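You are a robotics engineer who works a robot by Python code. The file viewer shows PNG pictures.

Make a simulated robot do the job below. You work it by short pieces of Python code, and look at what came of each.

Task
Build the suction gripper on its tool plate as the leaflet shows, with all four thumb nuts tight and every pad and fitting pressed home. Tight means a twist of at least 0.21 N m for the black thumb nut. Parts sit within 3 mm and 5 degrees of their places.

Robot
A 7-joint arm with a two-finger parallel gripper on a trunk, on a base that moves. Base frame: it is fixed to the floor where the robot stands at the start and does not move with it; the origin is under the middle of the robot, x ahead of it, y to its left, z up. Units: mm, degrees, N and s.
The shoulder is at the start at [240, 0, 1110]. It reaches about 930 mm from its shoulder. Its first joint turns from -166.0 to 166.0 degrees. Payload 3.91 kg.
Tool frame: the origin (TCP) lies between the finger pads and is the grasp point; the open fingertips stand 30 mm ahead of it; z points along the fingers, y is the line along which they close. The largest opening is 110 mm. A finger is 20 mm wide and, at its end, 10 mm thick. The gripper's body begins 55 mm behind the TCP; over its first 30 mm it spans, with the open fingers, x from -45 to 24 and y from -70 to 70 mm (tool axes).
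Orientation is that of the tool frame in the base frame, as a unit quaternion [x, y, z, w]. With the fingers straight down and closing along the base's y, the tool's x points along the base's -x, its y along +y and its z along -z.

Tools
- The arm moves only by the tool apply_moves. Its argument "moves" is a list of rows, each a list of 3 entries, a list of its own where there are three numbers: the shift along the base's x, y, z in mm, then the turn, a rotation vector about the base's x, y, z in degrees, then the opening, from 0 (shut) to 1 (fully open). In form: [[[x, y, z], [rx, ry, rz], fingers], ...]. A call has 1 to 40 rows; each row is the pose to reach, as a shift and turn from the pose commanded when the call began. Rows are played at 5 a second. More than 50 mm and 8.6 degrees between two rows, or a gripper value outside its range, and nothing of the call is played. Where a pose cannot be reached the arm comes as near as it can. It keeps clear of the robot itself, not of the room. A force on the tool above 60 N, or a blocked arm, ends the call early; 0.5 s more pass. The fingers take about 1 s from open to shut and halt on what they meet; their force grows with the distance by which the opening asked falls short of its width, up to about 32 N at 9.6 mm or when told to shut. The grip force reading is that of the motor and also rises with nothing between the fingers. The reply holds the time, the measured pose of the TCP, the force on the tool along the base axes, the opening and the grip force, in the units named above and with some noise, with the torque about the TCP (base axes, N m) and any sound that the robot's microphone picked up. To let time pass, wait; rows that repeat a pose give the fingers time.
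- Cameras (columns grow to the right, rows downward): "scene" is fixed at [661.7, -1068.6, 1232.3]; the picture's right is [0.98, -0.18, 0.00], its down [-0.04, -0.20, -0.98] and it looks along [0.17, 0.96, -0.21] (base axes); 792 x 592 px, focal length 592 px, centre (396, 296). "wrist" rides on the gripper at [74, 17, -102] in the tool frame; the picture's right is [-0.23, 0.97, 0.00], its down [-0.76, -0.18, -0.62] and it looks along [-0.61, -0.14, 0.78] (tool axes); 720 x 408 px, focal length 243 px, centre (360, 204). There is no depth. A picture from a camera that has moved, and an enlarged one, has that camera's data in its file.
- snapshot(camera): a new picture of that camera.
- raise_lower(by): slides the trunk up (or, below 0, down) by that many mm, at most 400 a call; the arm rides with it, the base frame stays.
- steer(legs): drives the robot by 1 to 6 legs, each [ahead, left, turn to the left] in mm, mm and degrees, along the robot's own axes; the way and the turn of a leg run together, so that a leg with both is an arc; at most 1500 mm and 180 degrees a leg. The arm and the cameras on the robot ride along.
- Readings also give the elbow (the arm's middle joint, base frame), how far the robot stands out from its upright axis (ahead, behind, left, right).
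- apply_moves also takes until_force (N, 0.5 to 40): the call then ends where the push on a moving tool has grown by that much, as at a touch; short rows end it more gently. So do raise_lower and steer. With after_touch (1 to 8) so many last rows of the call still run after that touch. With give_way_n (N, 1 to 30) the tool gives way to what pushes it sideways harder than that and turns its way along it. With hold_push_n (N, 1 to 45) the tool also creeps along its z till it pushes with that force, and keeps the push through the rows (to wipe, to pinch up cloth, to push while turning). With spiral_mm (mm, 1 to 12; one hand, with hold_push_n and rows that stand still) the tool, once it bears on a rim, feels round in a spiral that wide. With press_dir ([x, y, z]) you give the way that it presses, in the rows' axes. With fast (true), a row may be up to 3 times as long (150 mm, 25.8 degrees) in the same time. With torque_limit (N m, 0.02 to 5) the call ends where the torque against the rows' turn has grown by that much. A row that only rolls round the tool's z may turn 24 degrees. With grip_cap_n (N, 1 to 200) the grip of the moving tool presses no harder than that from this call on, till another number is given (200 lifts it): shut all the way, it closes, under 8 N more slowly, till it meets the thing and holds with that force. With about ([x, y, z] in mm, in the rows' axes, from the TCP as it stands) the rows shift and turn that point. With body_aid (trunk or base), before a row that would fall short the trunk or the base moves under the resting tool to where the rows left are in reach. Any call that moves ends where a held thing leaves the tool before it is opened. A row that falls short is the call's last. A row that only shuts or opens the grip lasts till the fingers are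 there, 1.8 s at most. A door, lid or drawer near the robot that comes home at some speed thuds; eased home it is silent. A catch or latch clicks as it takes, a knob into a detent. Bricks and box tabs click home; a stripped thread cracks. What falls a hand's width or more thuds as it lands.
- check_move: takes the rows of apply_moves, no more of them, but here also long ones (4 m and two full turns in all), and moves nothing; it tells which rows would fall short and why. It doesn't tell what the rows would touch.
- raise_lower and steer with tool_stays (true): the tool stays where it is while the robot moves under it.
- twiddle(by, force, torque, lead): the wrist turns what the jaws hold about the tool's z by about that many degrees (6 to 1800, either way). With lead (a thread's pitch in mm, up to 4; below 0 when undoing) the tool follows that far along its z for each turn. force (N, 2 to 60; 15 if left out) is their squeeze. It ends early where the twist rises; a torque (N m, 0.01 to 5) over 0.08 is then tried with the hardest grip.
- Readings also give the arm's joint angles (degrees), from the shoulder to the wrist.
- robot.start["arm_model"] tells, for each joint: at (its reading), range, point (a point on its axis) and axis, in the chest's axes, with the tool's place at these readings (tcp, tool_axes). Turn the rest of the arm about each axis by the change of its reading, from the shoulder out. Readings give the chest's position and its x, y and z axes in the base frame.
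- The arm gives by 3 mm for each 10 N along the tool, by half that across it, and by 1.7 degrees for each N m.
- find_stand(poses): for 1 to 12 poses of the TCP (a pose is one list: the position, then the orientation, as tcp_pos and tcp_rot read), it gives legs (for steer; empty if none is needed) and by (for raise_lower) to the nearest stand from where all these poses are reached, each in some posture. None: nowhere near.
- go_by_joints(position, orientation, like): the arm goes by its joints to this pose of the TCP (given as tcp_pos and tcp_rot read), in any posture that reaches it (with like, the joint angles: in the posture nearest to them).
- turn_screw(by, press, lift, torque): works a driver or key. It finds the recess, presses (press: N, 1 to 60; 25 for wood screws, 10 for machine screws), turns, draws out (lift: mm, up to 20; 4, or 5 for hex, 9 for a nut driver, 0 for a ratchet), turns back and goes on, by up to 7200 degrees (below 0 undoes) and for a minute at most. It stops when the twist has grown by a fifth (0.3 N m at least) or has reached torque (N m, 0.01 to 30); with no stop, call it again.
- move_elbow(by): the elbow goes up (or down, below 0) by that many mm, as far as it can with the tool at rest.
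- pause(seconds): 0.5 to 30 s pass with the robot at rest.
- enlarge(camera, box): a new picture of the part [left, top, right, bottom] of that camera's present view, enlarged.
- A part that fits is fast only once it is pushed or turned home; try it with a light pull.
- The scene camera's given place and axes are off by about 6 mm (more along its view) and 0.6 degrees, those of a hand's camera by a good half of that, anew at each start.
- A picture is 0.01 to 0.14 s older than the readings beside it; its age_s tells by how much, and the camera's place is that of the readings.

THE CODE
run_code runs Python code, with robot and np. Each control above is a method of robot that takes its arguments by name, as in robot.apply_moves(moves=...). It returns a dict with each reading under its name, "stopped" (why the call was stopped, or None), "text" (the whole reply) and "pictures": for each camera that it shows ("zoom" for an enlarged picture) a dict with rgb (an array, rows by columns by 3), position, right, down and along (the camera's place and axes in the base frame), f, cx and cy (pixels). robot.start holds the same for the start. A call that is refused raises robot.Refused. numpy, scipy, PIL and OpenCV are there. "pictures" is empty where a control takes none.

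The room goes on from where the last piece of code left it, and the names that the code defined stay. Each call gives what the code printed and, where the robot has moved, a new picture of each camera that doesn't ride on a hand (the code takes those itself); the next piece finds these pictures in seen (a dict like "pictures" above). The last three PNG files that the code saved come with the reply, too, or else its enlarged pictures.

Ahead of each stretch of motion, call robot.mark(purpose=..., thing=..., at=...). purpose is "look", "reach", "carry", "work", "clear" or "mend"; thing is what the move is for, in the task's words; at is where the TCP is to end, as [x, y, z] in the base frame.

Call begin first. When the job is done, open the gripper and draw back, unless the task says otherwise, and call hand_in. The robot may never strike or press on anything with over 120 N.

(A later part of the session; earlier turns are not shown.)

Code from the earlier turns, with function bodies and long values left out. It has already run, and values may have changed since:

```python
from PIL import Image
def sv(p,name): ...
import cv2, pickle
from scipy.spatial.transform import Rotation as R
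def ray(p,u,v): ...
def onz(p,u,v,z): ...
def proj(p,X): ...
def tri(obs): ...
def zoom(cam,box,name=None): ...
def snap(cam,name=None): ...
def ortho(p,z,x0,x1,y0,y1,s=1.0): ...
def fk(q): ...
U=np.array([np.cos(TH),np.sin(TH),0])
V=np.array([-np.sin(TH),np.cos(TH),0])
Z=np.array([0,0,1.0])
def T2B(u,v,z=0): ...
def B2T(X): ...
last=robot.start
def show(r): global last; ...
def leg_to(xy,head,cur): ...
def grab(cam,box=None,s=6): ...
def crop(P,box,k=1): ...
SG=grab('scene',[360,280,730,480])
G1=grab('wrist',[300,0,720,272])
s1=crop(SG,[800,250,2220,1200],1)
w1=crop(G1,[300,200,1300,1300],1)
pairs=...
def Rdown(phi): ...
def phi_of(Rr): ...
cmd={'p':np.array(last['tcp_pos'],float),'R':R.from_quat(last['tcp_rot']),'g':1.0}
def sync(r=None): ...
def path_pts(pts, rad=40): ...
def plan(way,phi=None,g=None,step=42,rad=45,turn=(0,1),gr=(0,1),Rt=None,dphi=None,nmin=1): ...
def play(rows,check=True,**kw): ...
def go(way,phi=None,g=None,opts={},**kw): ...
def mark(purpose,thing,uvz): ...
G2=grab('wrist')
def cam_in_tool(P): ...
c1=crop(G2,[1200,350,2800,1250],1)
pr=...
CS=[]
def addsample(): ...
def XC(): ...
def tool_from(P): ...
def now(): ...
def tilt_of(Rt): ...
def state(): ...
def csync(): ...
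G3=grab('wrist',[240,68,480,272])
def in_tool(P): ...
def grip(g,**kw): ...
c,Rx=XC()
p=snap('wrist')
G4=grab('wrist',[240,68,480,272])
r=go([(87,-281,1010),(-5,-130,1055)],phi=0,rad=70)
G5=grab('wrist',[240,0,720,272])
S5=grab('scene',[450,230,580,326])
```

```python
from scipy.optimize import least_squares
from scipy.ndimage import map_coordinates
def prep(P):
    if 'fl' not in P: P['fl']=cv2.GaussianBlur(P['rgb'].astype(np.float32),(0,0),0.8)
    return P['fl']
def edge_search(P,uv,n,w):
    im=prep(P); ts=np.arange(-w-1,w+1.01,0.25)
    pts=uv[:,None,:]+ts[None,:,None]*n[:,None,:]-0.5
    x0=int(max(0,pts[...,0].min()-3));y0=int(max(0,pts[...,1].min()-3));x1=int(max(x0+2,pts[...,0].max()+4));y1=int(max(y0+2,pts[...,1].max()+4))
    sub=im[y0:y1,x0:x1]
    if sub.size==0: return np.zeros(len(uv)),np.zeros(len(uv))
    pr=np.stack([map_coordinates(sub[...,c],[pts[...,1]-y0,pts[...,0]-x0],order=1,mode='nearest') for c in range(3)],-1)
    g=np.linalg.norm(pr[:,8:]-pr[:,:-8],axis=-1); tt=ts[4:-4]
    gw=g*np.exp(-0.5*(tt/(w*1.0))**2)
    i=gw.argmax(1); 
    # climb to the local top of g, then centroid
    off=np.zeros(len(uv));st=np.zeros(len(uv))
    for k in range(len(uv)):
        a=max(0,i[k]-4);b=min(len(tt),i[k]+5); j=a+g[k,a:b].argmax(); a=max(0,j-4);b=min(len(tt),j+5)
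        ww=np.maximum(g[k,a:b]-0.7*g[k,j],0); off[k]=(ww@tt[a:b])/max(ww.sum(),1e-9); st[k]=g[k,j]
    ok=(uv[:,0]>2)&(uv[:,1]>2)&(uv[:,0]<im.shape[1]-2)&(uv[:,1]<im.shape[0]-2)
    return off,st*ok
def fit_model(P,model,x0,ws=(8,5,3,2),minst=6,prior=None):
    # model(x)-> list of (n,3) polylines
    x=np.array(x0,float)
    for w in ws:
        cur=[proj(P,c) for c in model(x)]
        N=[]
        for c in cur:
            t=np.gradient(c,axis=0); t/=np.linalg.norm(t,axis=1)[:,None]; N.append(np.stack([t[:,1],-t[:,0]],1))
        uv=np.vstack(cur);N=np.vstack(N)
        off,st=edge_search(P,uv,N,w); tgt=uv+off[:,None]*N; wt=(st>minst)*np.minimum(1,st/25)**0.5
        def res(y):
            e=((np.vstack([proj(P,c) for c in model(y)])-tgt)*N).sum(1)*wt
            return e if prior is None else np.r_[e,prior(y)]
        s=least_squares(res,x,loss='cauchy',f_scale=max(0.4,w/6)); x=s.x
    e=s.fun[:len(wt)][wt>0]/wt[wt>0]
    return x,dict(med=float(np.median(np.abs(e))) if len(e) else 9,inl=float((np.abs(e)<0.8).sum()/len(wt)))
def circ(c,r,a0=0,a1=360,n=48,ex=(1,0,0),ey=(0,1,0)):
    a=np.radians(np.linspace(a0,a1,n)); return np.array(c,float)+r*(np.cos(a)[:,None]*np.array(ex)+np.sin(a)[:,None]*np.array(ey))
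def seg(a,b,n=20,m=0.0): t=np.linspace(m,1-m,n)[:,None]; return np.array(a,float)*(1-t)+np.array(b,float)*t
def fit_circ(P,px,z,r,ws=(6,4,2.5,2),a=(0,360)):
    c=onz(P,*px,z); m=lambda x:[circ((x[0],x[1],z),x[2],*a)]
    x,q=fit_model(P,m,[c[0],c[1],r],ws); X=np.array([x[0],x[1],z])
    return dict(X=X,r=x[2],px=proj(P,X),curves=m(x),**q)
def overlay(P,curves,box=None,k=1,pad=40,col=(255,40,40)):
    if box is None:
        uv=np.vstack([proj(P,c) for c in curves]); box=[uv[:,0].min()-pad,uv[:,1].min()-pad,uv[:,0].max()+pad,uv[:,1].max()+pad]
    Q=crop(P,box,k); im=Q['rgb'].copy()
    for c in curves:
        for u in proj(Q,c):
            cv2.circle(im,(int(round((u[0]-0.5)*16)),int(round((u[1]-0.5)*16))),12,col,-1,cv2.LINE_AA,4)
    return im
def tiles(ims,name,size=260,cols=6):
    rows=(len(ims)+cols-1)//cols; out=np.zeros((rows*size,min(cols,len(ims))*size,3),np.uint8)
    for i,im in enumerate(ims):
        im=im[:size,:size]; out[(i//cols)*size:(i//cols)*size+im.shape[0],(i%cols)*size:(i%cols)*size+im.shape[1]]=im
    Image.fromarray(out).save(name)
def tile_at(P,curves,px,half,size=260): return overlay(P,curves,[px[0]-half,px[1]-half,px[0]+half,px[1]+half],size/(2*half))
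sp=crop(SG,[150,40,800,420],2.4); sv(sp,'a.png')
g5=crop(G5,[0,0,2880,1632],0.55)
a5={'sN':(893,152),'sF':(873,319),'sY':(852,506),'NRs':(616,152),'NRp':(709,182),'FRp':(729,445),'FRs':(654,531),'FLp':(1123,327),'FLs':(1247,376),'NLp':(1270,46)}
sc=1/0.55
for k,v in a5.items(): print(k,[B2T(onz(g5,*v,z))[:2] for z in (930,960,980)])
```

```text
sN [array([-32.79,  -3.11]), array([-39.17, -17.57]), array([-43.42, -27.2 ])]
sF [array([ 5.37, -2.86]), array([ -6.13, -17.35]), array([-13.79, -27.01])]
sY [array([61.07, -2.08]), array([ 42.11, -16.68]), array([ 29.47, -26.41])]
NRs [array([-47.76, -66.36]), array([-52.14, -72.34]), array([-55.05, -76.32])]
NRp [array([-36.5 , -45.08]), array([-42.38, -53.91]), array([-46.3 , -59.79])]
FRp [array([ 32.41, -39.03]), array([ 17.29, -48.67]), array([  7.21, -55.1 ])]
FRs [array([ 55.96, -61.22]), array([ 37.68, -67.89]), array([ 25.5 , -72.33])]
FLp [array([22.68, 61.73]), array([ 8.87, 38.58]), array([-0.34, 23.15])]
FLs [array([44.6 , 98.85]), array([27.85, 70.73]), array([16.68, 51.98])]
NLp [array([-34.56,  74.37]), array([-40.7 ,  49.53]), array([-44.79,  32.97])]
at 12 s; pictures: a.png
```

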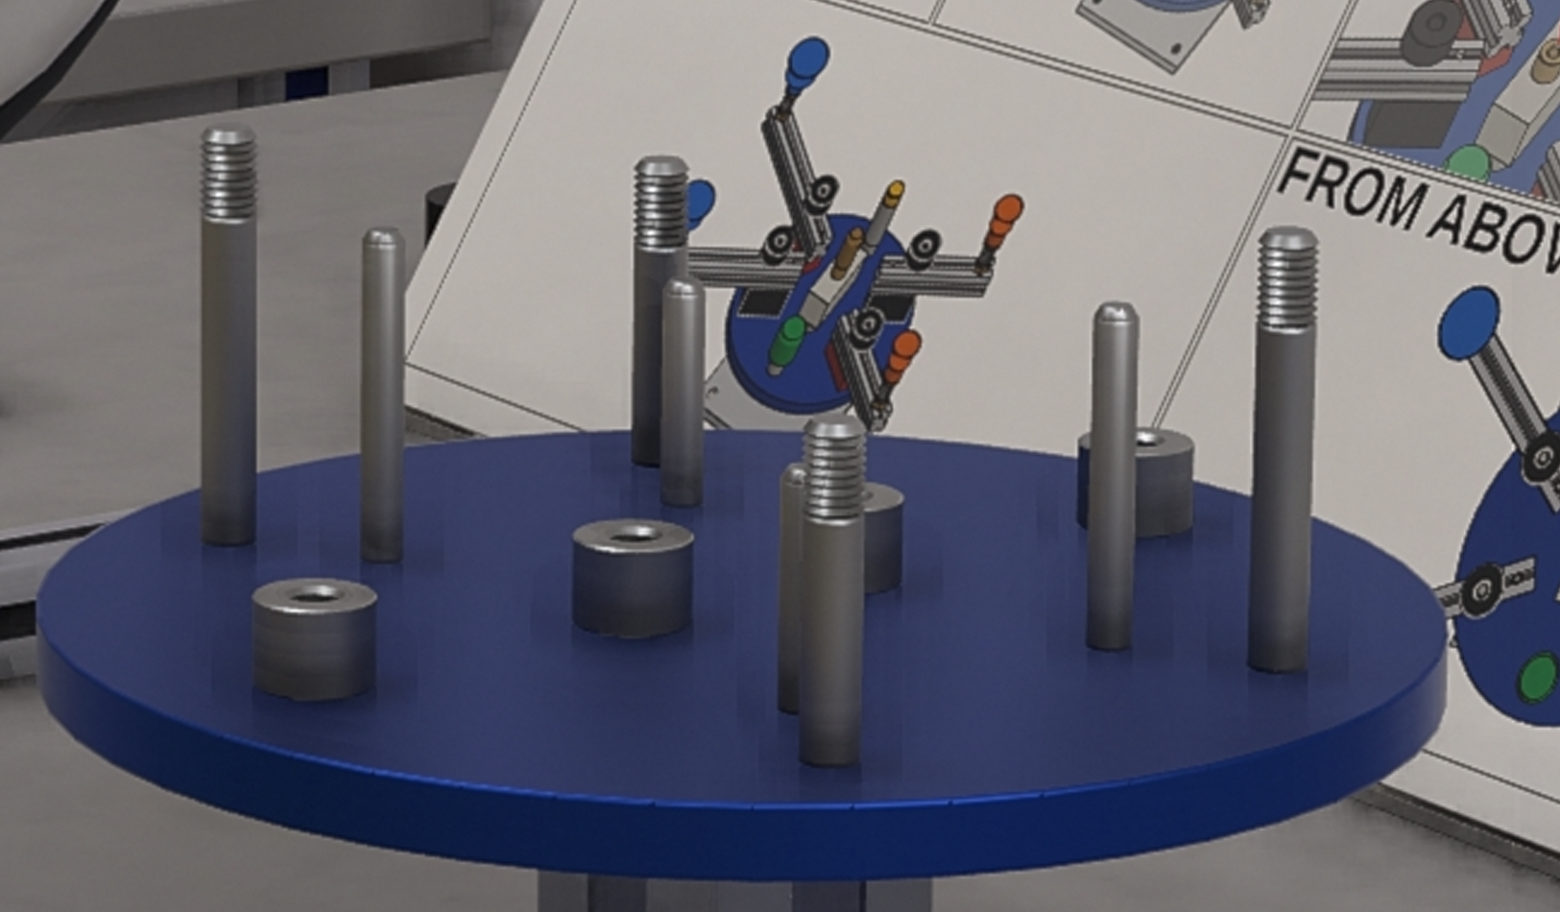

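```python
OBS=[]; VIEWS={}
def addview(n,P): VIEWS[n]={k:P[k] for k in ('position','right','down','along','tcp','rot','cam')}
def ob(n,P,name,px,sig=1.0):
    if n not in VIEWS: addview(n,P)
    OBS.append((n,name,np.array([(px[0]-P['cx'])/P['f'],(px[1]-P['cy'])/P['f']]),sig/P['f']))
for k,v in {'NLs':(229,129),'NLs0':(229,538),'NLp':(383,231),'NLp0':(381,557),'FLs':(661,160),'FLs0':(659,459),'FLp':(684,281),'FLp0':(682,501),'NRs':(835,421),'NRs0':(829,758),'FRp':(1117,306),'FRp0':(1109,644),'FRs':(1288,232),'FRs0':(1277,663),'sG':(315,596),'sN':(633,536),'sY':(1136,441)}.items(): ob('S',sp,k,v,1.5)
ims=[]
zz={'sN':930,'sF':930,'sY':930,'NRs':967,'NRp':953,'FRp':966,'FRs':980,'FLp':953,'FLs':967,'NLp':966}
for k,v in a5.items():
    px=np.array(v)/0.55
    f=fit_circ(G5,px,zz[k],7.7 if k[0]=='s' else (2.9 if k[2]=='s' else 1.7),ws=(4,3,2))
    print(k,f['px']-px,round(f['r'],2),f['med'],f['inl']); ims.append(tile_at(G5,f['curves'],f['px'],90 if k[0]=='s' else 45))
    ob('G5',G5,k,f['px'],0.5 if k[0]=='s' else 1.0)
tiles(ims,'a.png',cols=5)
sv(crop(G1,[1900,250,2520,1000],2),'b.png')
```

```text
sN [0.83 3.6 ] 8.22 0.1651743022708876 0.9166666666666666
sF [0.58 3.77] 8.49 0.15380562242731238 0.8125
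sY [0.33 2.15] 8.54 0.1601105322421384 1.0
NRs [5.18 1.32] 3.12 0.1224239437885988 1.0
NRp [ 0.09 -1.24] 1.88 0.5318812169473771 0.5833333333333334
FRp [0.89 6.64] 2.15 0.1734202043663734 0.8541666666666666
FRs [-1.53  1.36] 3.65 0.520693792604874 0.375
FLp [2.76 6.08] 1.87 0.6449423150668694 0.5833333333333334
FLs [1.28 4.05] 3.12 0.1594450777738774 0.8125
NLp [1.9  2.82] 1.9 0.9630265274799245 0.3958333333333333
at 12 s; pictures: a.png, b.png
```

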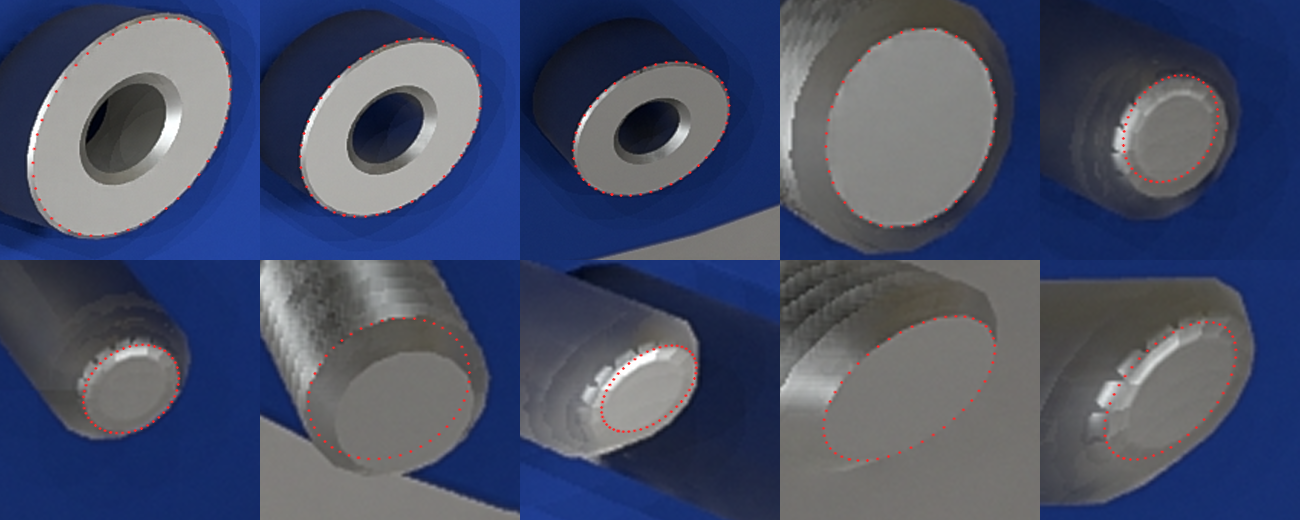

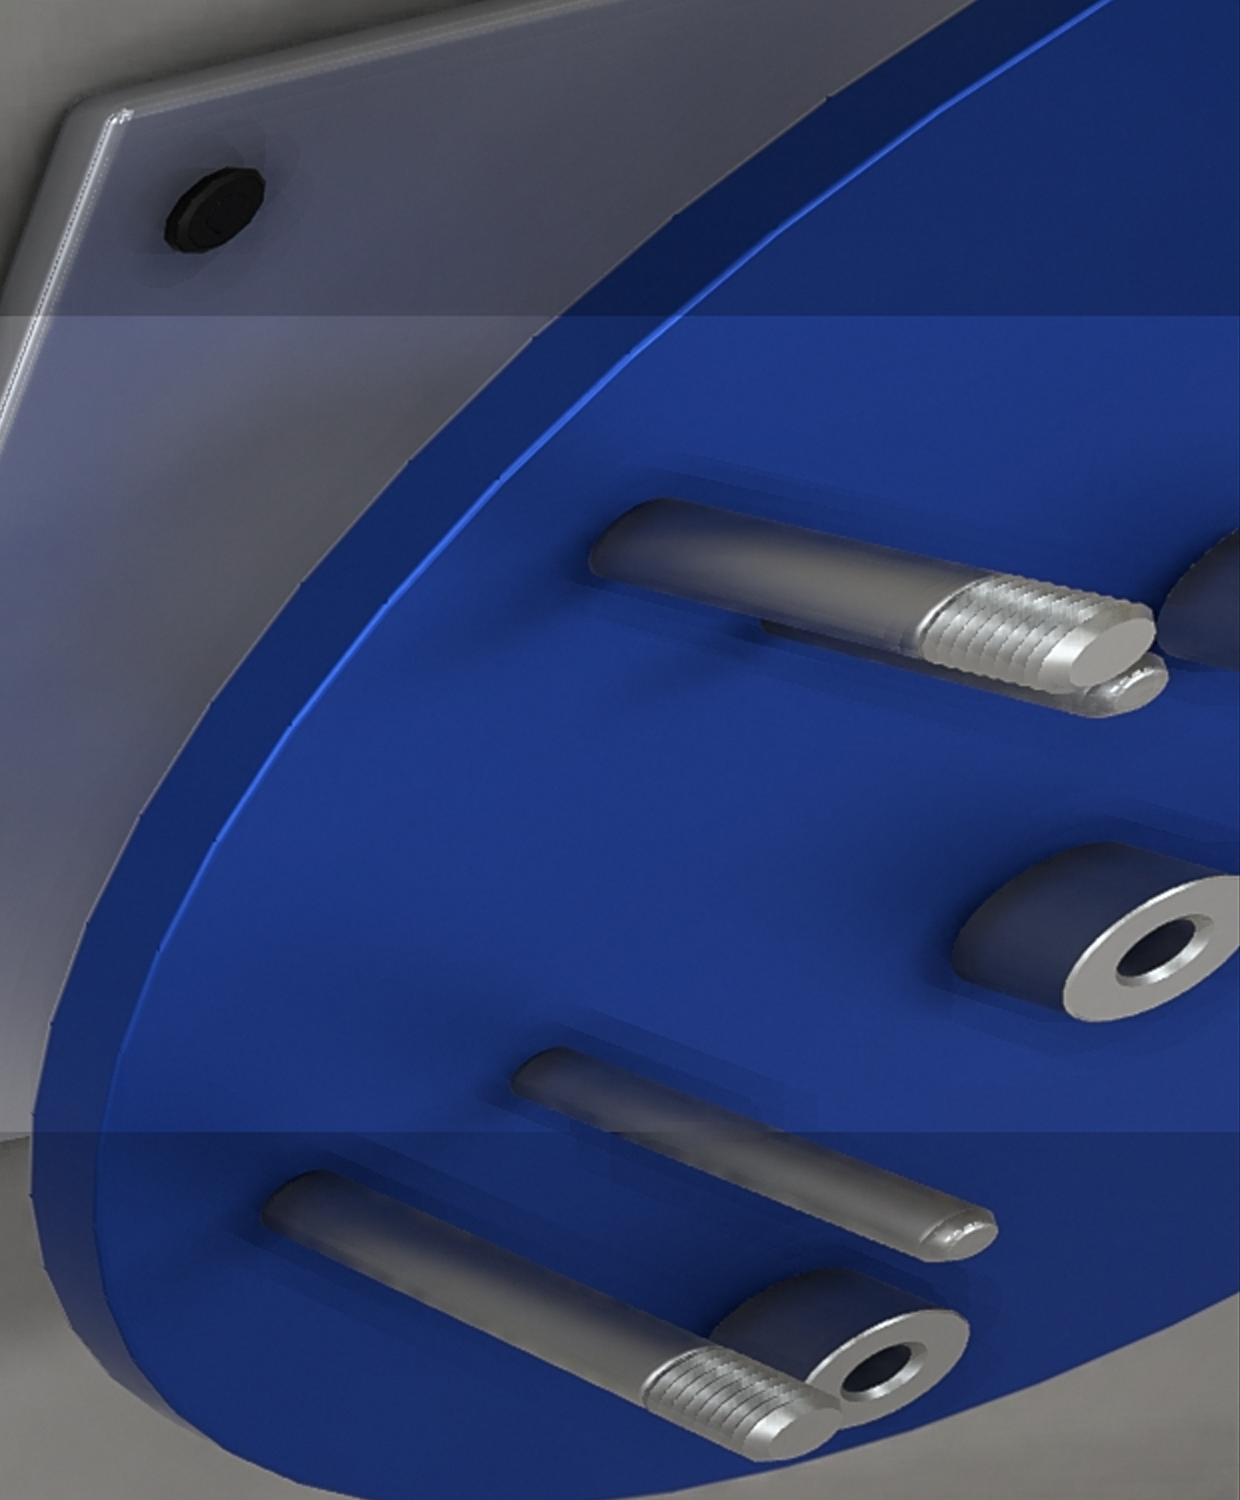

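```python
corr={'sN':(0,-1),'sF':(.7,-1),'sY':(1.4,.7),'NRp':(1.7,2.1),'FRp':(1,1),'FRs':(5.2,5.9),'FLp':(1.7,1),'NLp':(2,2.4)}
for i,o in enumerate(OBS):
    if o[0]=='G5' and o[1] in corr: OBS[i]=(o[0],o[1],o[2]+np.array(corr[o[1]])/G5['f'],1.0/G5['f'])
g1c=crop(G1,[1900,250,2520,1000],2)
for k,v in {'NRs':(1114,651),'NRp':(1140,690),'sF':(1163,950),'FRp':(968,1241),'sY':(882,1371),'FRs':(800,1434)}.items(): ob('G1',g1c,k,v,2.5)
for k,(a,b) in pairs.items():
    if k!='wc': ob('S',s1,k,a,1.5); ob('G1',w1,k,b,1.5)
for k,(a,b) in pr.items():
    if k in('yel','grn','brn','tB'): ob('G2',c1,k,b,1.5)
ob('G2',c1,'tBL',(1110,78),1.5); ob('G2',c1,'tBL0',(1105,62),2); ob('G2',c1,'scrL',(1187,285),1); ob('G2',c1,'tBfarL',(1178,499),2)
for n,P,d in [('G3',G3,{'brn':(160,827),'tBL':(843,141),'tBL0':(834,103),'tBfarL':(963,812)}),('G4',G4,{'brn':(160,824),'tBL':(846,141),'tBL0':(837,103),'scrL':(987,480)})]:
    for k,v in d.items(): ob(n,P,k,v,2)
ob('G5',g5,'scrL',(172,599),1); ob('G5',g5,'tBL',(119,528),1.5);ob('G5',g5,'tBfarL',(188,676),1.5)
ob('S',s1,'tBL',(398,437),1.5)
PN=['u0','v0','yaw','zt','hs','a','b','rp','rs','al','Ht','Hs','dp']
PM=dict(u0=-14,v0=-3,yaw=0,zt=918,hs=12,a=19,b=75,rp=48,rs=72,al=31,Ht=61,Hs=48,dp=13)
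def plate_pts(m):
    o={}
    c,s=np.cos(np.radians(m['yaw'])),np.sin(np.radians(m['yaw']))
    def W(a,b,h): return T2B(m['u0']+c*a-s*b,m['v0']+s*a+c*b,m['zt']+h)
    for k,a in [('sG',-m['b']),('sN',-m['a']),('sF',m['a']),('sY',m['b'])]: o[k]=W(a,0,m['hs'])
    sa,ca=np.sin(np.radians(m['al'])),np.cos(np.radians(m['al']))
    for k,su,sv_,H in [('NL',-1,1,m['Ht']),('FL',1,1,m['Hs']),('NR',-1,-1,m['Hs']),('FR',1,-1,m['Ht'])]:
        for t,r_,h in [('s',m['rs'],H),('p',m['rp'],H-m['dp'])]:
            o[k+t]=W(su*r_*sa,sv_*r_*ca,h); o[k+t+'0']=W(su*r_*sa,sv_*r_*ca,0)
    return o
def camR(P): return R.from_matrix(np.stack([P['right'],P['down'],P['along']],1))
def BA(verbose=True,st=0.6,sr=0.1):
    global PM,DW,DS,PTS,EV
    pk=plate_pts(PM); free=sorted({o[1] for o in OBS if o[1] not in pk}); wv=[n for n in VIEWS if VIEWS[n]['cam']=='wrist']
    init=[]
    for k in free:
        init.append(tri([(dict(VIEWS[o[0]],f=1,cx=0,cy=0),*o[2]) for o in OBS if o[1]==k])[0])
    x0=np.r_[[PM[k] for k in PN],np.zeros(12),np.zeros(6*len(wv)),np.ravel(init)]
    Rv={n:camR(VIEWS[n]).as_matrix() for n in VIEWS}; nP=len(PN)
    def unpack(x):
        m=dict(zip(PN,x[:nP])); dw=x[nP:nP+6]; ds=x[nP+6:nP+12]; e=x[nP+12:nP+12+6*len(wv)].reshape(-1,6)
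        pts=plate_pts(m); pts.update(dict(zip(free,x[nP+12+6*len(wv):].reshape(-1,3)))); return m,dw,ds,e,pts
    def res(x):
        m,dw,ds,e,pts=unpack(x); cams={}
        for n in VIEWS:
            d=ds if VIEWS[n]['cam']=='scene' else dw+e[wv.index(n)]
            cams[n]=(VIEWS[n]['position']+Rv[n]@d[:3],Rv[n]@R.from_rotvec(d[3:],degrees=True).as_matrix())
        out=[]
        for n,k,xy,sg in OBS:
            X=(pts[k]-cams[n][0])@cams[n][1]; out.append((X[:2]/X[2]-xy)/sg)
        return np.r_[np.ravel(out),dw[:3]/2.5,dw[3:]/0.3,ds[:3]/8,ds[3:]/0.6,(e[:,:3]/st).ravel(),(e[:,3:]/sr).ravel()]
    s=least_squares(res,x0,loss='soft_l1',x_scale='jac')
    PM,DW,DS,e,PTS=unpack(s.x); EV=dict(zip(wv,e))
    sd=np.sqrt(np.diag(np.linalg.pinv(s.jac.T@s.jac)))
    if verbose:
        print({k:(round(float(PM[k]),2),round(float(sd[i]),2)) for i,k in enumerate(PN)}); print('DW',DW,sd[nP:nP+6],'DS',DS)
        for n in wv: print(n,EV[n])
        rr=s.fun[:2*len(OBS)].reshape(-1,2); print('rms',np.sqrt((rr**2).mean()),[(o[0],o[1],r_.round(1)) for o,r_ in zip(OBS,rr) if np.abs(r_).max()>2])
BA()
```

```text
{'u0': (-17.66, 2.56), 'v0': (-10.75, 2.62), 'yaw': (0.68, 0.16), 'zt': (930.86, 2.52), 'hs': (11.51, 0.14), 'a': (18.04, 0.1), 'b': (70.21, 0.22), 'rp': (52.1, 0.15), 'rs': (75.13, 0.21), 'al': (30.02, 0.06), 'Ht': (57.62, 0.19), 'Hs': (43.71, 0.17), 'dp': (12.03, 0.13)}
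DW [-0.51 -0.02  0.26  0.06 -0.1  -0.17] [2.49 2.41 2.43 0.11 0.13 0.14] DS [-3.59 -2.78  3.84 -0.34 -0.15  0.06]
G5 [-0.14 -0.16  0.1  -0.03 -0.1  -0.01]
G1 [-0.05 -0.08 -0.08 -0.    0.03 -0.  ]
G2 [ 0.11 -0.56 -0.58  0.13  0.05 -0.01]
G3 [ 0.24  0.85  0.07 -0.03  0.02 -0.03]
G4 [-0.18  0.16  0.42 -0.02 -0.03  0.03]
rms 0.6445906423443222 [('G5', 'FRp', array([-1.2, -2.6])), ('G5', 'FLp', array([-3.1,  1.4])), ('G5', 'tBL', array([-2.2,  4.1]))]
at 12 s; pictures: none, as the robot has not moved
```

```python
def fixcam(P,n=None,e=None):
    d=(DS if P['cam']=='scene' else DW+(EV[n] if n else 0)+(e if e is not None else 0))
    Rv=camR(P).as_matrix(); Rn=Rv@R.from_rotvec(d[3:],degrees=True).as_matrix()
    prep(P); Q=dict(P); Q.update(position=P['position']+Rv@d[:3],right=Rn[:,0],down=Rn[:,1],along=Rn[:,2]); return Q
ims=[]
F={}
for n,P,px in [('G2',G2,(2247,761)),('G3',G3,(722,792)),('G4',G4,(731,789)),('G5',G5,(403/0.55,660/0.55))]:
    Q=fixcam(P,n); z=900 if n!='G5' else 1055
    f=fit_circ(Q,px,z,8.2,ws=(10,6,3,2),a=(-60,110)); f=fit_circ(Q,px,z,4.0,ws=(4,3,2)); F[n]=(Q,f)
    print(n,f['px'],f['r'],f['med'],f['inl']); ims.append(tile_at(Q,f['curves'],f['px'],110,400))
tiles(ims,'a.png',400,4)
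X,e=tri([(F[n][0],*F[n][1]['px']) for n in ('G2','G3')]+[(fixcam(s1),554,297)]); print(B2T(X),e)
for k in ('tB','tBL','tBfarL','tBL0','trayc','redS','redB','yel','grn','brn','or1','or2'): print(k,B2T(PTS[k]))
g5f=fixcam(g5,'G5'); print([B2T(onz(g5f,*q,B2T(PTS['tBL'])[2])) for q in [(89,587),(127,653)]])
```

```text
G2 [2247.67  762.34] 4.0383059541059 0.031725956072031464 0.9375
G3 [721.55 793.85] 4.09560164292 0.07386855702081728 0.9166666666666666
G4 [731.1 791.2] 4.104866576099283 0.11547353955837329 0.9375
G5 [ 731.06 1199.54] 4.070048894941885 0.15025721497296302 0.9583333333333334
[  85.66 -281.76  902.18] [0.18, 0.18, 0.1]
tB [  49.46 -455.16  864.35]
tBL [  47.64 -262.18  862.85]
tBfarL [ 122.43 -261.28  865.14]
tBL0 [  46.64 -262.28  853.55]
trayc [ -51.2  -476.03  854.73]
redS [-138.03 -317.62  864.29]
redB [-121.71 -301.04  864.2 ]
yel [  86.43 -385.79  913.66]
grn [  86.51 -435.45  894.15]
brn [  85.49 -336.02  892.32]
or1 [ -30.79 -379.18  886.03]
or2 [ -18.1  -431.62  886.04]
[array([  68.51, -284.62,  862.85]), array([ 104.99, -284.1 ,  862.85])]
at 12 s; pictures: a.png
```

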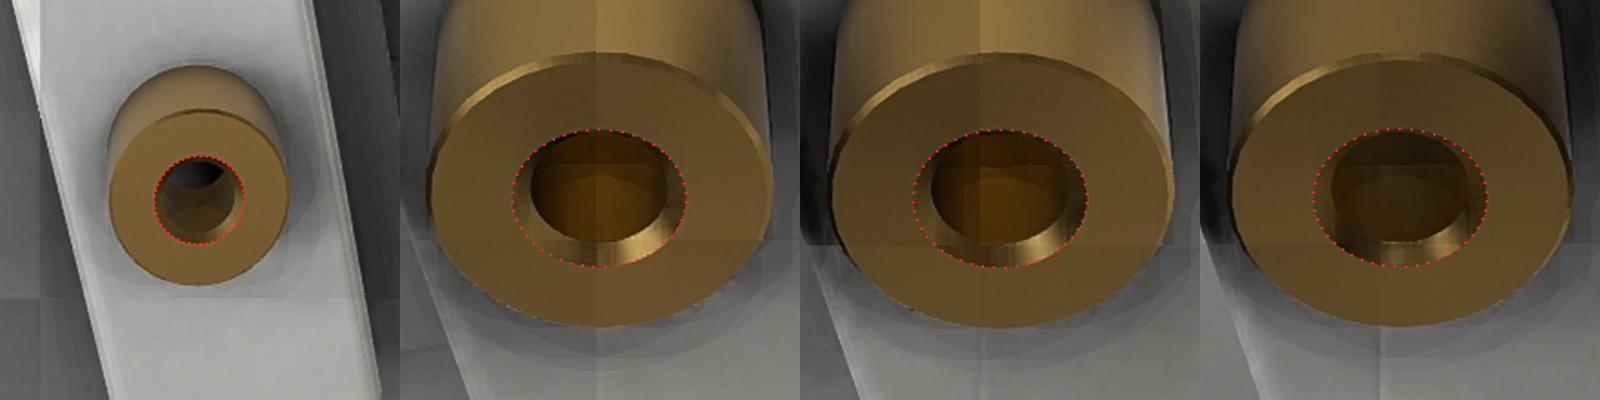

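```python
def tool_of(Q):
    # tool pose from a corrected camera
    c,Rx=XC(); Rc=camR(Q); Rrep=Rc*R.from_rotvec(DW[3:],degrees=True).inv(); prep_=Q['position']-Rrep.apply(DW[:3]); Rt=Rrep*Rx.inv()
    return prep_-Rt.apply(c),Rt
Q,f=F['G4']; Xp=onz(Q,*f['px'],902.2); p,Rt=tool_of(Q); inh=Rt.inv().apply(Xp-p); print(inh,B2T(p),phi_of(Rt))
Q=F['G4'][0]
def rect(c,yaw,L,W,z,m=0.1,sides='nflr',n=20):
    a=np.radians(yaw+24.3); ex=np.array([np.cos(a),np.sin(a),0]); ey=np.array([-np.sin(a),np.cos(a),0]); c=np.array([c[0],c[1],z])
    k={'n':(c-ex*L/2-ey*W/2,c-ex*L/2+ey*W/2),'f':(c+ex*L/2-ey*W/2,c+ex*L/2+ey*W/2),'l':(c-ex*L/2+ey*W/2,c+ex*L/2+ey*W/2),'r':(c-ex*L/2-ey*W/2,c+ex*L/2-ey*W/2)}
    return [seg(*k[s],n=n,m=m) for s in sides]
m=lambda x:rect(x[:2],x[2],x[3],x[4],889.6,sides='nflr')
x,q=fit_model(Q,m,[Xp[0],Xp[1],0.5,60,26]); print(B2T(np.r_[x[:2],0]),x[2:],q,B2T(Xp))
Image.fromarray(overlay(Q,m(x))).save('a.png')
```

```text
[ 0.8   0.22 -4.51] [  86.69 -281.11  897.69] 0.32070987827918884
[  85.38 -280.71    0.  ] [ 0.45 60.2  26.05] {'med': 0.2817335856685631, 'inl': 0.6125} [  85.89 -280.89  902.2 ]
at 12 s; pictures: a.png
```

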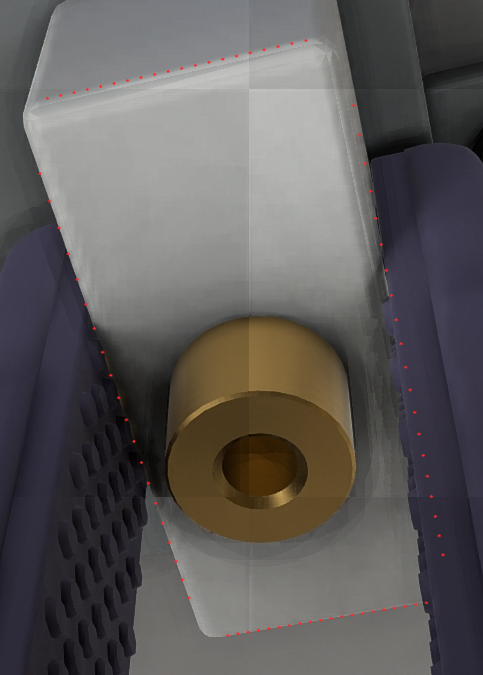

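```python
def setcmd(Q):
    cmd['p'],cmd['R']=tool_of(Q); print(' true uvz',B2T(cmd['p']),'phi %.2f'%phi_of(cmd['R']),'tilt',tilt_of(cmd['R']))
setcmd(fixcam(G5,'G5'))
r=go([(-16.9,-11,1045),(-16.9,-11,993)],phi=0.6,rad=45,step=30); addsample(); state()
G6=grab('wrist',[120,0,600,272]); sv(crop(G6,[0,0,2880,1632],0.55),'a.png')
S6=grab('scene',[375,270,505,366]); sv(crop(S6,[50,50,730,500],2),'b.png')
```

```text
true uvz [  -7.17 -128.89 1051.95] phi -0.29 tilt [-0.06 -0.21]
t 14.0 stop None tcp [928.4  10.8 994.1] uvz [-13.68  -9.4  994.1 ] F [-0.2, -0.2, -0.3] T [0.02, -0.01, -0.01] w 25.0 gf 32.3 q [-99.2, 90.1, 83.5, 136.3, 85.4, 94.3, 142.1]
 meas-cmd [2.28 2.78 1.1 ] [ 0.27 -0.17  0.28]
 est uvz [-14.59 -10.03 994.56] phi 0.76 tilt [0.24 0.08]
at 14 s; pictures: scene, a.png, b.png
```

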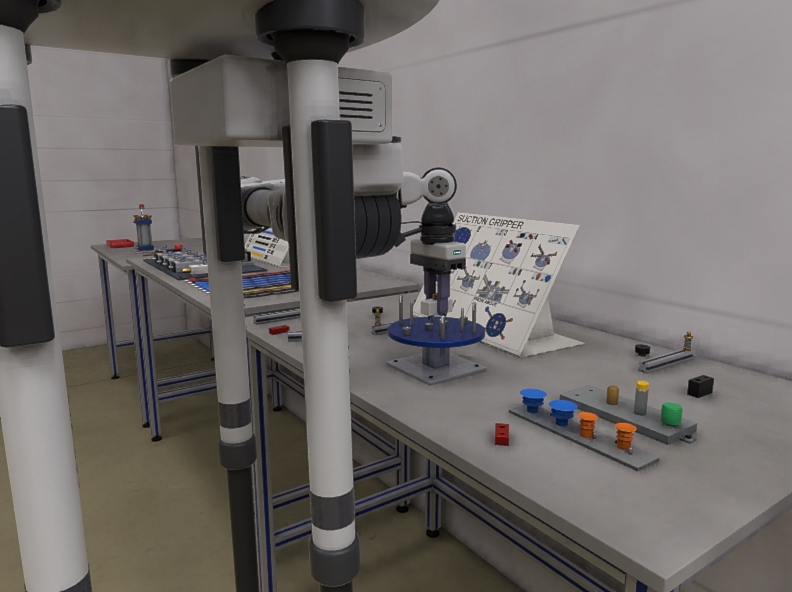

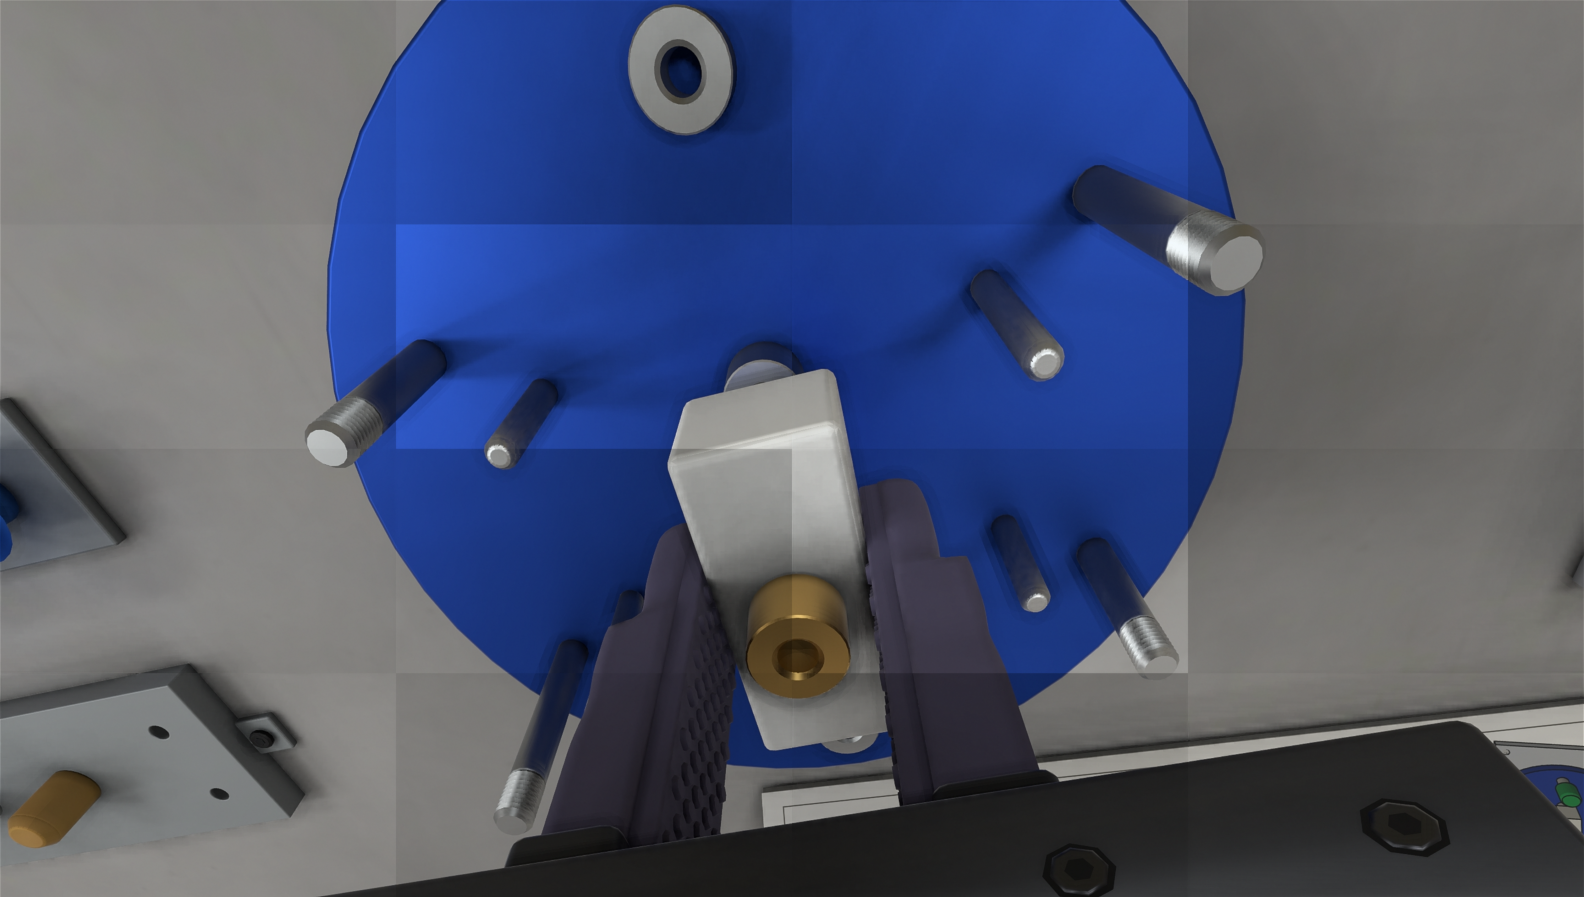

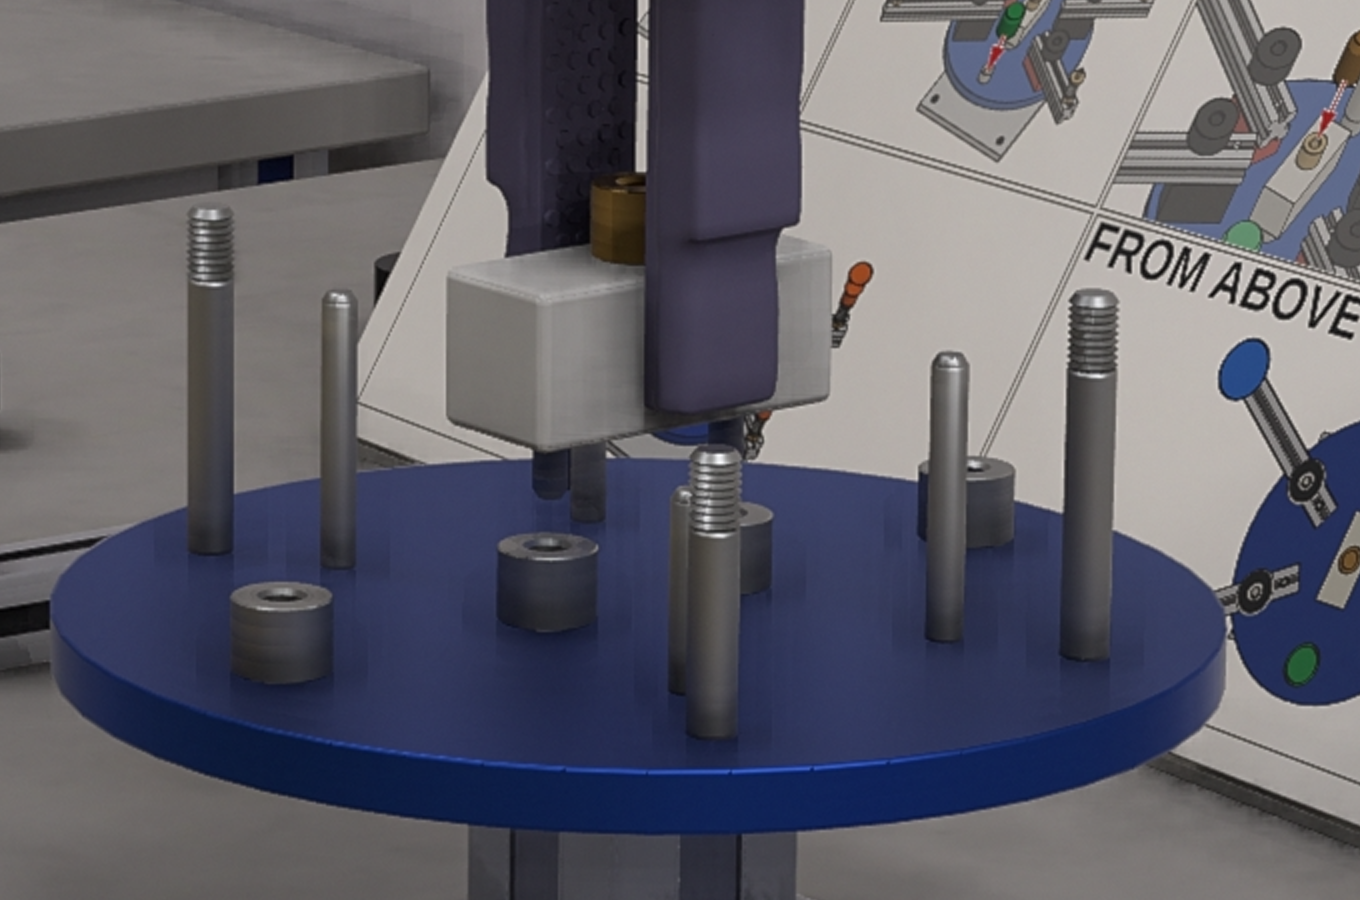

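```python
def ring_find(P,X,r,w=14,a=(0,352),step=1.0):
    im=prep(P); c=proj(P,circ(X,r,a[0],a[1],45)); c0=proj(P,X)
    t=np.gradient(c,axis=0); t/=np.linalg.norm(t,axis=1)[:,None]; N=np.stack([t[:,1],-t[:,0]],1)
    x0=int(c[:,0].min()-w-6);y0=int(c[:,1].min()-w-6);x1=int(c[:,0].max()+w+7);y1=int(c[:,1].max()+w+7)
    if x0<0 or y0<0 or x1>im.shape[1] or y1>im.shape[0]: return None
    sub=im[y0:y1,x0:x1]; d=np.arange(-w,w+.01,step); D=np.stack(np.meshgrid(d,d),-1).reshape(-1,2)
    def samp(o):
        q=c[None]+D[:,None]+o*N[None]-0.5-[x0,y0]
        return np.stack([map_coordinates(sub[...,k],[q[...,1],q[...,0]],order=1) for k in range(3)],-1)
    g=np.linalg.norm(samp(1.2)-samp(-1.2),axis=-1); sc=np.sqrt(np.minimum(g,50)).mean(1)
    b=D[sc.argmax()]; X1=onz(P,*(c0+b),X[2]); m=lambda x:[circ((x[0],x[1],X[2]),x[2],a[0],a[1],45)]
    x,q=fit_model(P,m,[X1[0],X1[1],r],(2.5,2),minst=4,prior=lambda y:[(y[2]-r)/0.05]); X2=np.array([x[0],x[1],X[2]])
    return dict(X=X2,r=x[2],px=proj(P,X2),curves=m(x),shift=proj(P,X2)-c0,**q)
RR_={'s':3.0,'p':1.75}
def plate_feats(P,names,name='a.png',w=14):
    Q=fixcam(P); out={};ims=[]
    for k in names:
        r=4.0 if k[0]=='s' else RR_[k[2]]
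        f=ring_find(Q,PTS[k],r,w)
        if f is None: print(k,'out');continue
        out[k]=f; print(k,f['shift'],round(f['r'],2),round(f['med'],2),round(f['inl'],2))
        ims.append(tile_at(Q,f['curves'],f['px'],65))
    if name: tiles(ims,name,cols=5)
    return out
ff=plate_feats(G6,['sG','NLs','NLp','NRs','NRp','FLs','FLp','FRs'],w=20)
```

```text
sG [-13.18   6.69] 4.01 0.09 1.0
NLs [-10.8    6.42] 2.99 0.23 0.98
NLp [-12.16  10.55] 1.74 0.49 0.64
NRs [-15.46   7.45] 3.0 0.17 1.0
NRp [-10.27   9.29] 1.75 0.41 0.62
FLs [-7.33  6.56] 2.99 0.16 0.82
FLp [-8.41  8.14] 1.84 0.5 0.56
FRs [-11.6   9.8] 3.0 0.12 0.91
at 14 s; pictures: a.png
```

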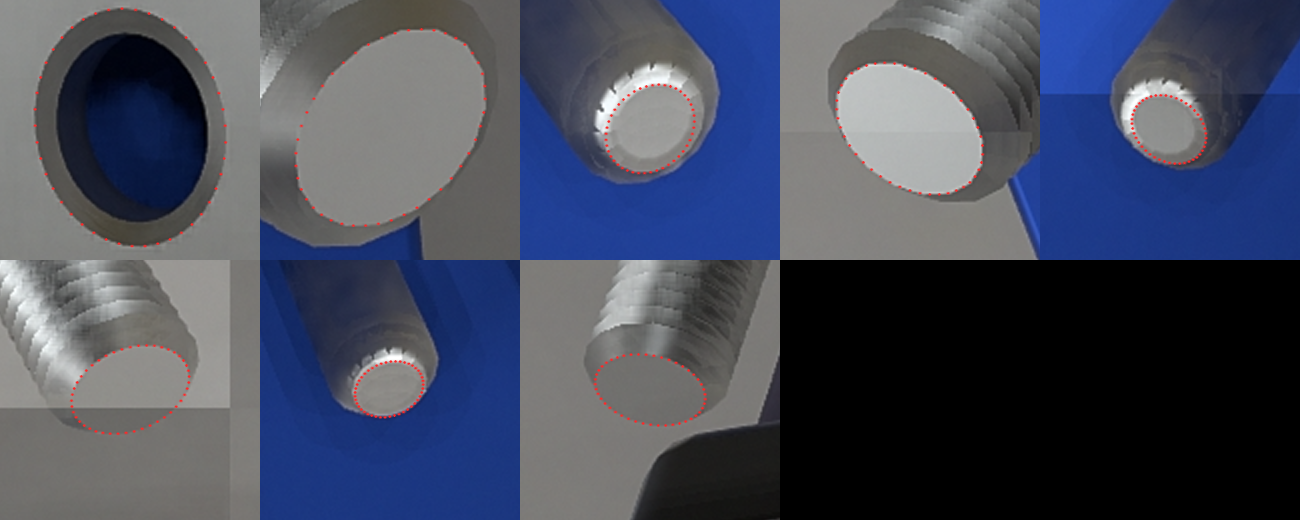

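```python
for k,f in ff.items(): ob('G6',G6,k,f['px'],0.5 if k[-1]!='p' else 1.5)
OBS[:]=[o for o in OBS if o[0]!='G5' or o[1] not in a5]
f5=plate_feats(G5,list(a5),'b.png',w=6)
for k,f in f5.items(): ob('G5',G5,k,f['px'],0.5 if k[-1]!='p' else 1.5)
g6=crop(G6,[0,0,2880,1632],0.55)
ob('G6',g6,'scrL',(261,739),1)
OBS[:]=[o for o in OBS if not(o[0]=='G5' and o[1]=='tBL')]
BA()
Q=fixcam(G6,'G6'); p,Rt=tool_of(Q); print('tool',B2T(p),phi_of(Rt),tilt_of(Rt))
Q4=fixcam(G4,'G4'); X,e=tri([(fixcam(G2,'G2'),*F['G2'][1]['px']),(fixcam(G3,'G3'),*F['G3'][1]['px']),(fixcam(s1),554,297)]); print(B2T(X),e)
Xp=onz(Q4,*F['G4'][1]['px'],X[2]); p4,R4=tool_of(Q4); inh=R4.inv().apply(Xp-p4); print(inh)
print('port',B2T(p+Rt.apply(inh)),'peg mid',B2T(p+Rt.apply(inh+[0,0,48])))
s6=fixcam(crop(S6,[50,50,730,500],2)); print(proj(s6,p+Rt.apply(inh+[18,0,48])),proj(s6,PTS['sN']))
```

```text
sN [ 5.4  -0.52] 4.0 0.05 0.98
sF [4.97 0.58] 3.99 0.06 1.0
sY [4.65 1.36] 3.99 0.11 0.98
NRs [ 4.08 -0.29] 2.99 0.13 1.0
NRp [5.02 2.69] 1.75 0.68 0.58
FRp [4.76 3.96] 1.81 0.5 0.62
FRs [4.65 2.8 ] 3.01 0.18 0.87
FLp [5.8  2.57] 1.84 0.79 0.51
FLs [ 7.8  -0.38] 2.97 0.13 0.96
NLp [ 6.26 -3.13] 1.81 0.66 0.51
{'u0': (-17.9, 2.5), 'v0': (-10.82, 2.6), 'yaw': (0.7, 0.12), 'zt': (931.76, 2.49), 'hs': (11.54, 0.13), 'a': (18.02, 0.06), 'b': (70.03, 0.17), 'rp': (51.95, 0.13), 'rs': (75.04, 0.17), 'al': (30.02, 0.02), 'Ht': (57.51, 0.17), 'Hs': (43.54, 0.15), 'dp': (12.0, 0.11)}
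DW [-0.58 -0.01  0.29  0.13 -0.03 -0.13] [2.52 2.41 2.44 0.07 0.1  0.1 ] DS [-3.08 -3.17  5.65 -0.32 -0.17  0.08]
G5 [-0.42 -0.12  0.29 -0.01 -0.03  0.05]
G1 [ 0.06  0.04  0.05 -0.05  0.02 -0.01]
G2 [-0.03 -0.55 -0.67  0.1   0.01 -0.02]
G3 [ 0.1   0.91 -0.08 -0.02  0.01 -0.05]
G4 [-0.3   0.21  0.24 -0.02 -0.04  0.01]
G6 [ 0.7  -0.22  0.01  0.04  0.02  0.01]
rms 0.5116072472878458 []
tool [-14.68  -9.26 994.35] 0.7605291056653982 [0.2  0.11]
[  84.94 -281.62  903.16] [0.13, 0.15, 0.05]
[ 1.7   0.4  -5.37]
port [-16.39  -8.89 999.72] peg mid [-16.23  -8.8  951.72]
[548.83 491.37] [547.52 546.49]
at 14 s; pictures: b.png
```

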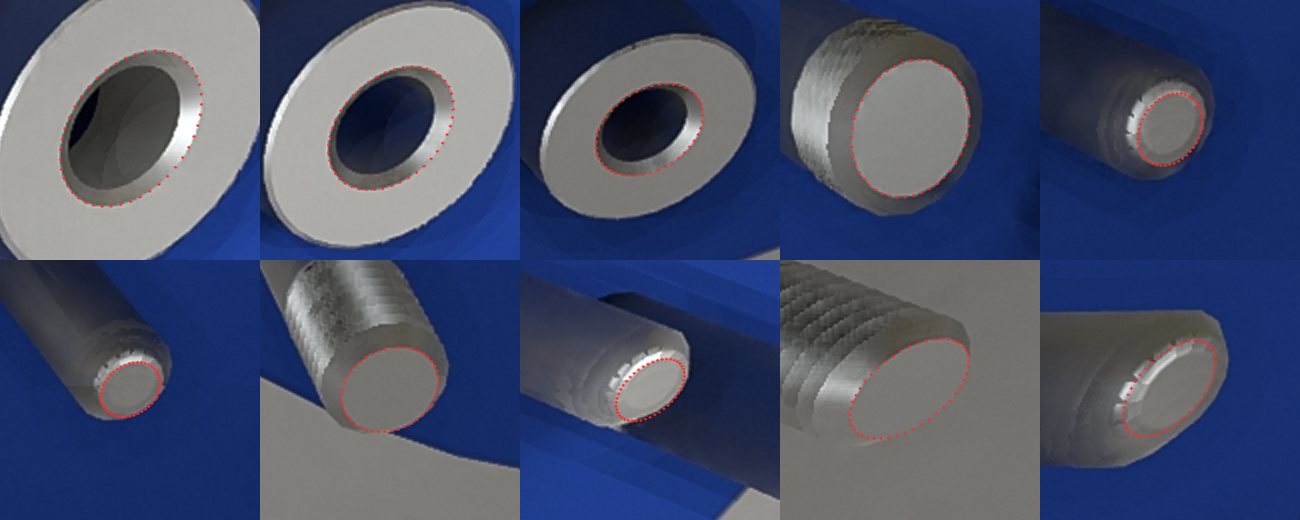

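```python
def pnp(P,ff,verbose=True):
    # per-view correction of the wrist camera from plate features
    def res(e):
        Q=fixcam(P,e=e); o=[(proj(Q,PTS[k])-f['px'])/(1.5 if k[-1]=='p' else 0.5) for k,f in ff.items()]
        return np.r_[np.ravel(o),e[:3]/0.7,e[3:]/0.08]
    s=least_squares(res,np.zeros(6),loss='soft_l1')
    if verbose: print('pnp e',s.x,'res',{k:r_.round(1).tolist() for k,r_ in zip(ff,s.fun[:2*len(ff)].reshape(-1,2))})
    return fixcam(P,e=s.x)
def box_for(P,names,pad=22):
    b=P['base'] if 'base' in P else P
    uv=np.array([proj(b,PTS[k]) for k in names]); return [uv[:,0].min()-pad,uv[:,1].min()-pad,uv[:,0].max()+pad,uv[:,1].max()+pad]
def step(du=0,dv=0,dz=0,dphi=0,n=2,g=None,tilt=None,**kw):
    d=U*du+V*dv+Z*dz; g=cmd['g'] if g is None else g; rv=np.array([0,0,dphi],float)
    if tilt is not None: rv=rv+tilt
    rows=[[[float(x) for x in d*(i+1)/n],[float(x) for x in rv*(i+1)/n],g] for i in range(n)]
    return play(rows,**kw)
cmd['p'],cmd['R']=p,Rt
r=step(-2.1,-2.0,-5.5,n=2); addsample()
G7=grab('wrist',[120,0,600,272]); ff=plate_feats(G7,['sG','NLs','NRs','FLs','FRs'],None,w=20); Q=pnp(G7,ff)
p,Rt=tool_of(Q); print('tool',B2T(p),phi_of(Rt),tilt_of(Rt)); print('peg mid',B2T(p+Rt.apply(inh+[-0.4,0,48.5])))
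S7=grab('scene',[375,270,505,366]); sv(crop(S7,[200,200,500,400],4),'b.png')
```

```text
t 14.9 stop None tcp [926.    6.6 990.4] uvz [-17.6  -12.24 990.4 ] F [-1.0, -0.4, -0.4] T [-0.02, 0.03, 0.0] w 25.0 gf 32.1 q [-99.5, 89.8, 84.2, 137.2, 86.0, 94.0, 141.6]
 meas-cmd [-0.34 -1.24  1.55] [-0.02 -0.06  0.12]
sG [  1.42 -17.68] 3.96 0.09 1.0
NLs [  3.64 -21.39] 2.95 0.2 0.98
NRs [  1.08 -16.24] 2.95 0.16 1.0
FLs [  2.46 -12.92] 2.96 0.18 0.91
FRs [-3.06 -3.92] 2.99 1.36 0.16
pnp e [-0.2   1.4   0.23  0.04  0.03  0.  ] res {'sG': [0.1, 0.5], 'NLs': [0.4, -0.5], 'NRs': [-2.0, 0.3], 'FLs': [-0.7, 1.0], 'FRs': [6.7, -14.7]}
tool [-17.65 -12.26 990.01] 0.8307541759416779 [0.13 0.16]
peg mid [-18.85 -11.75 946.88]
at 15 s; pictures: scene, b.png
```

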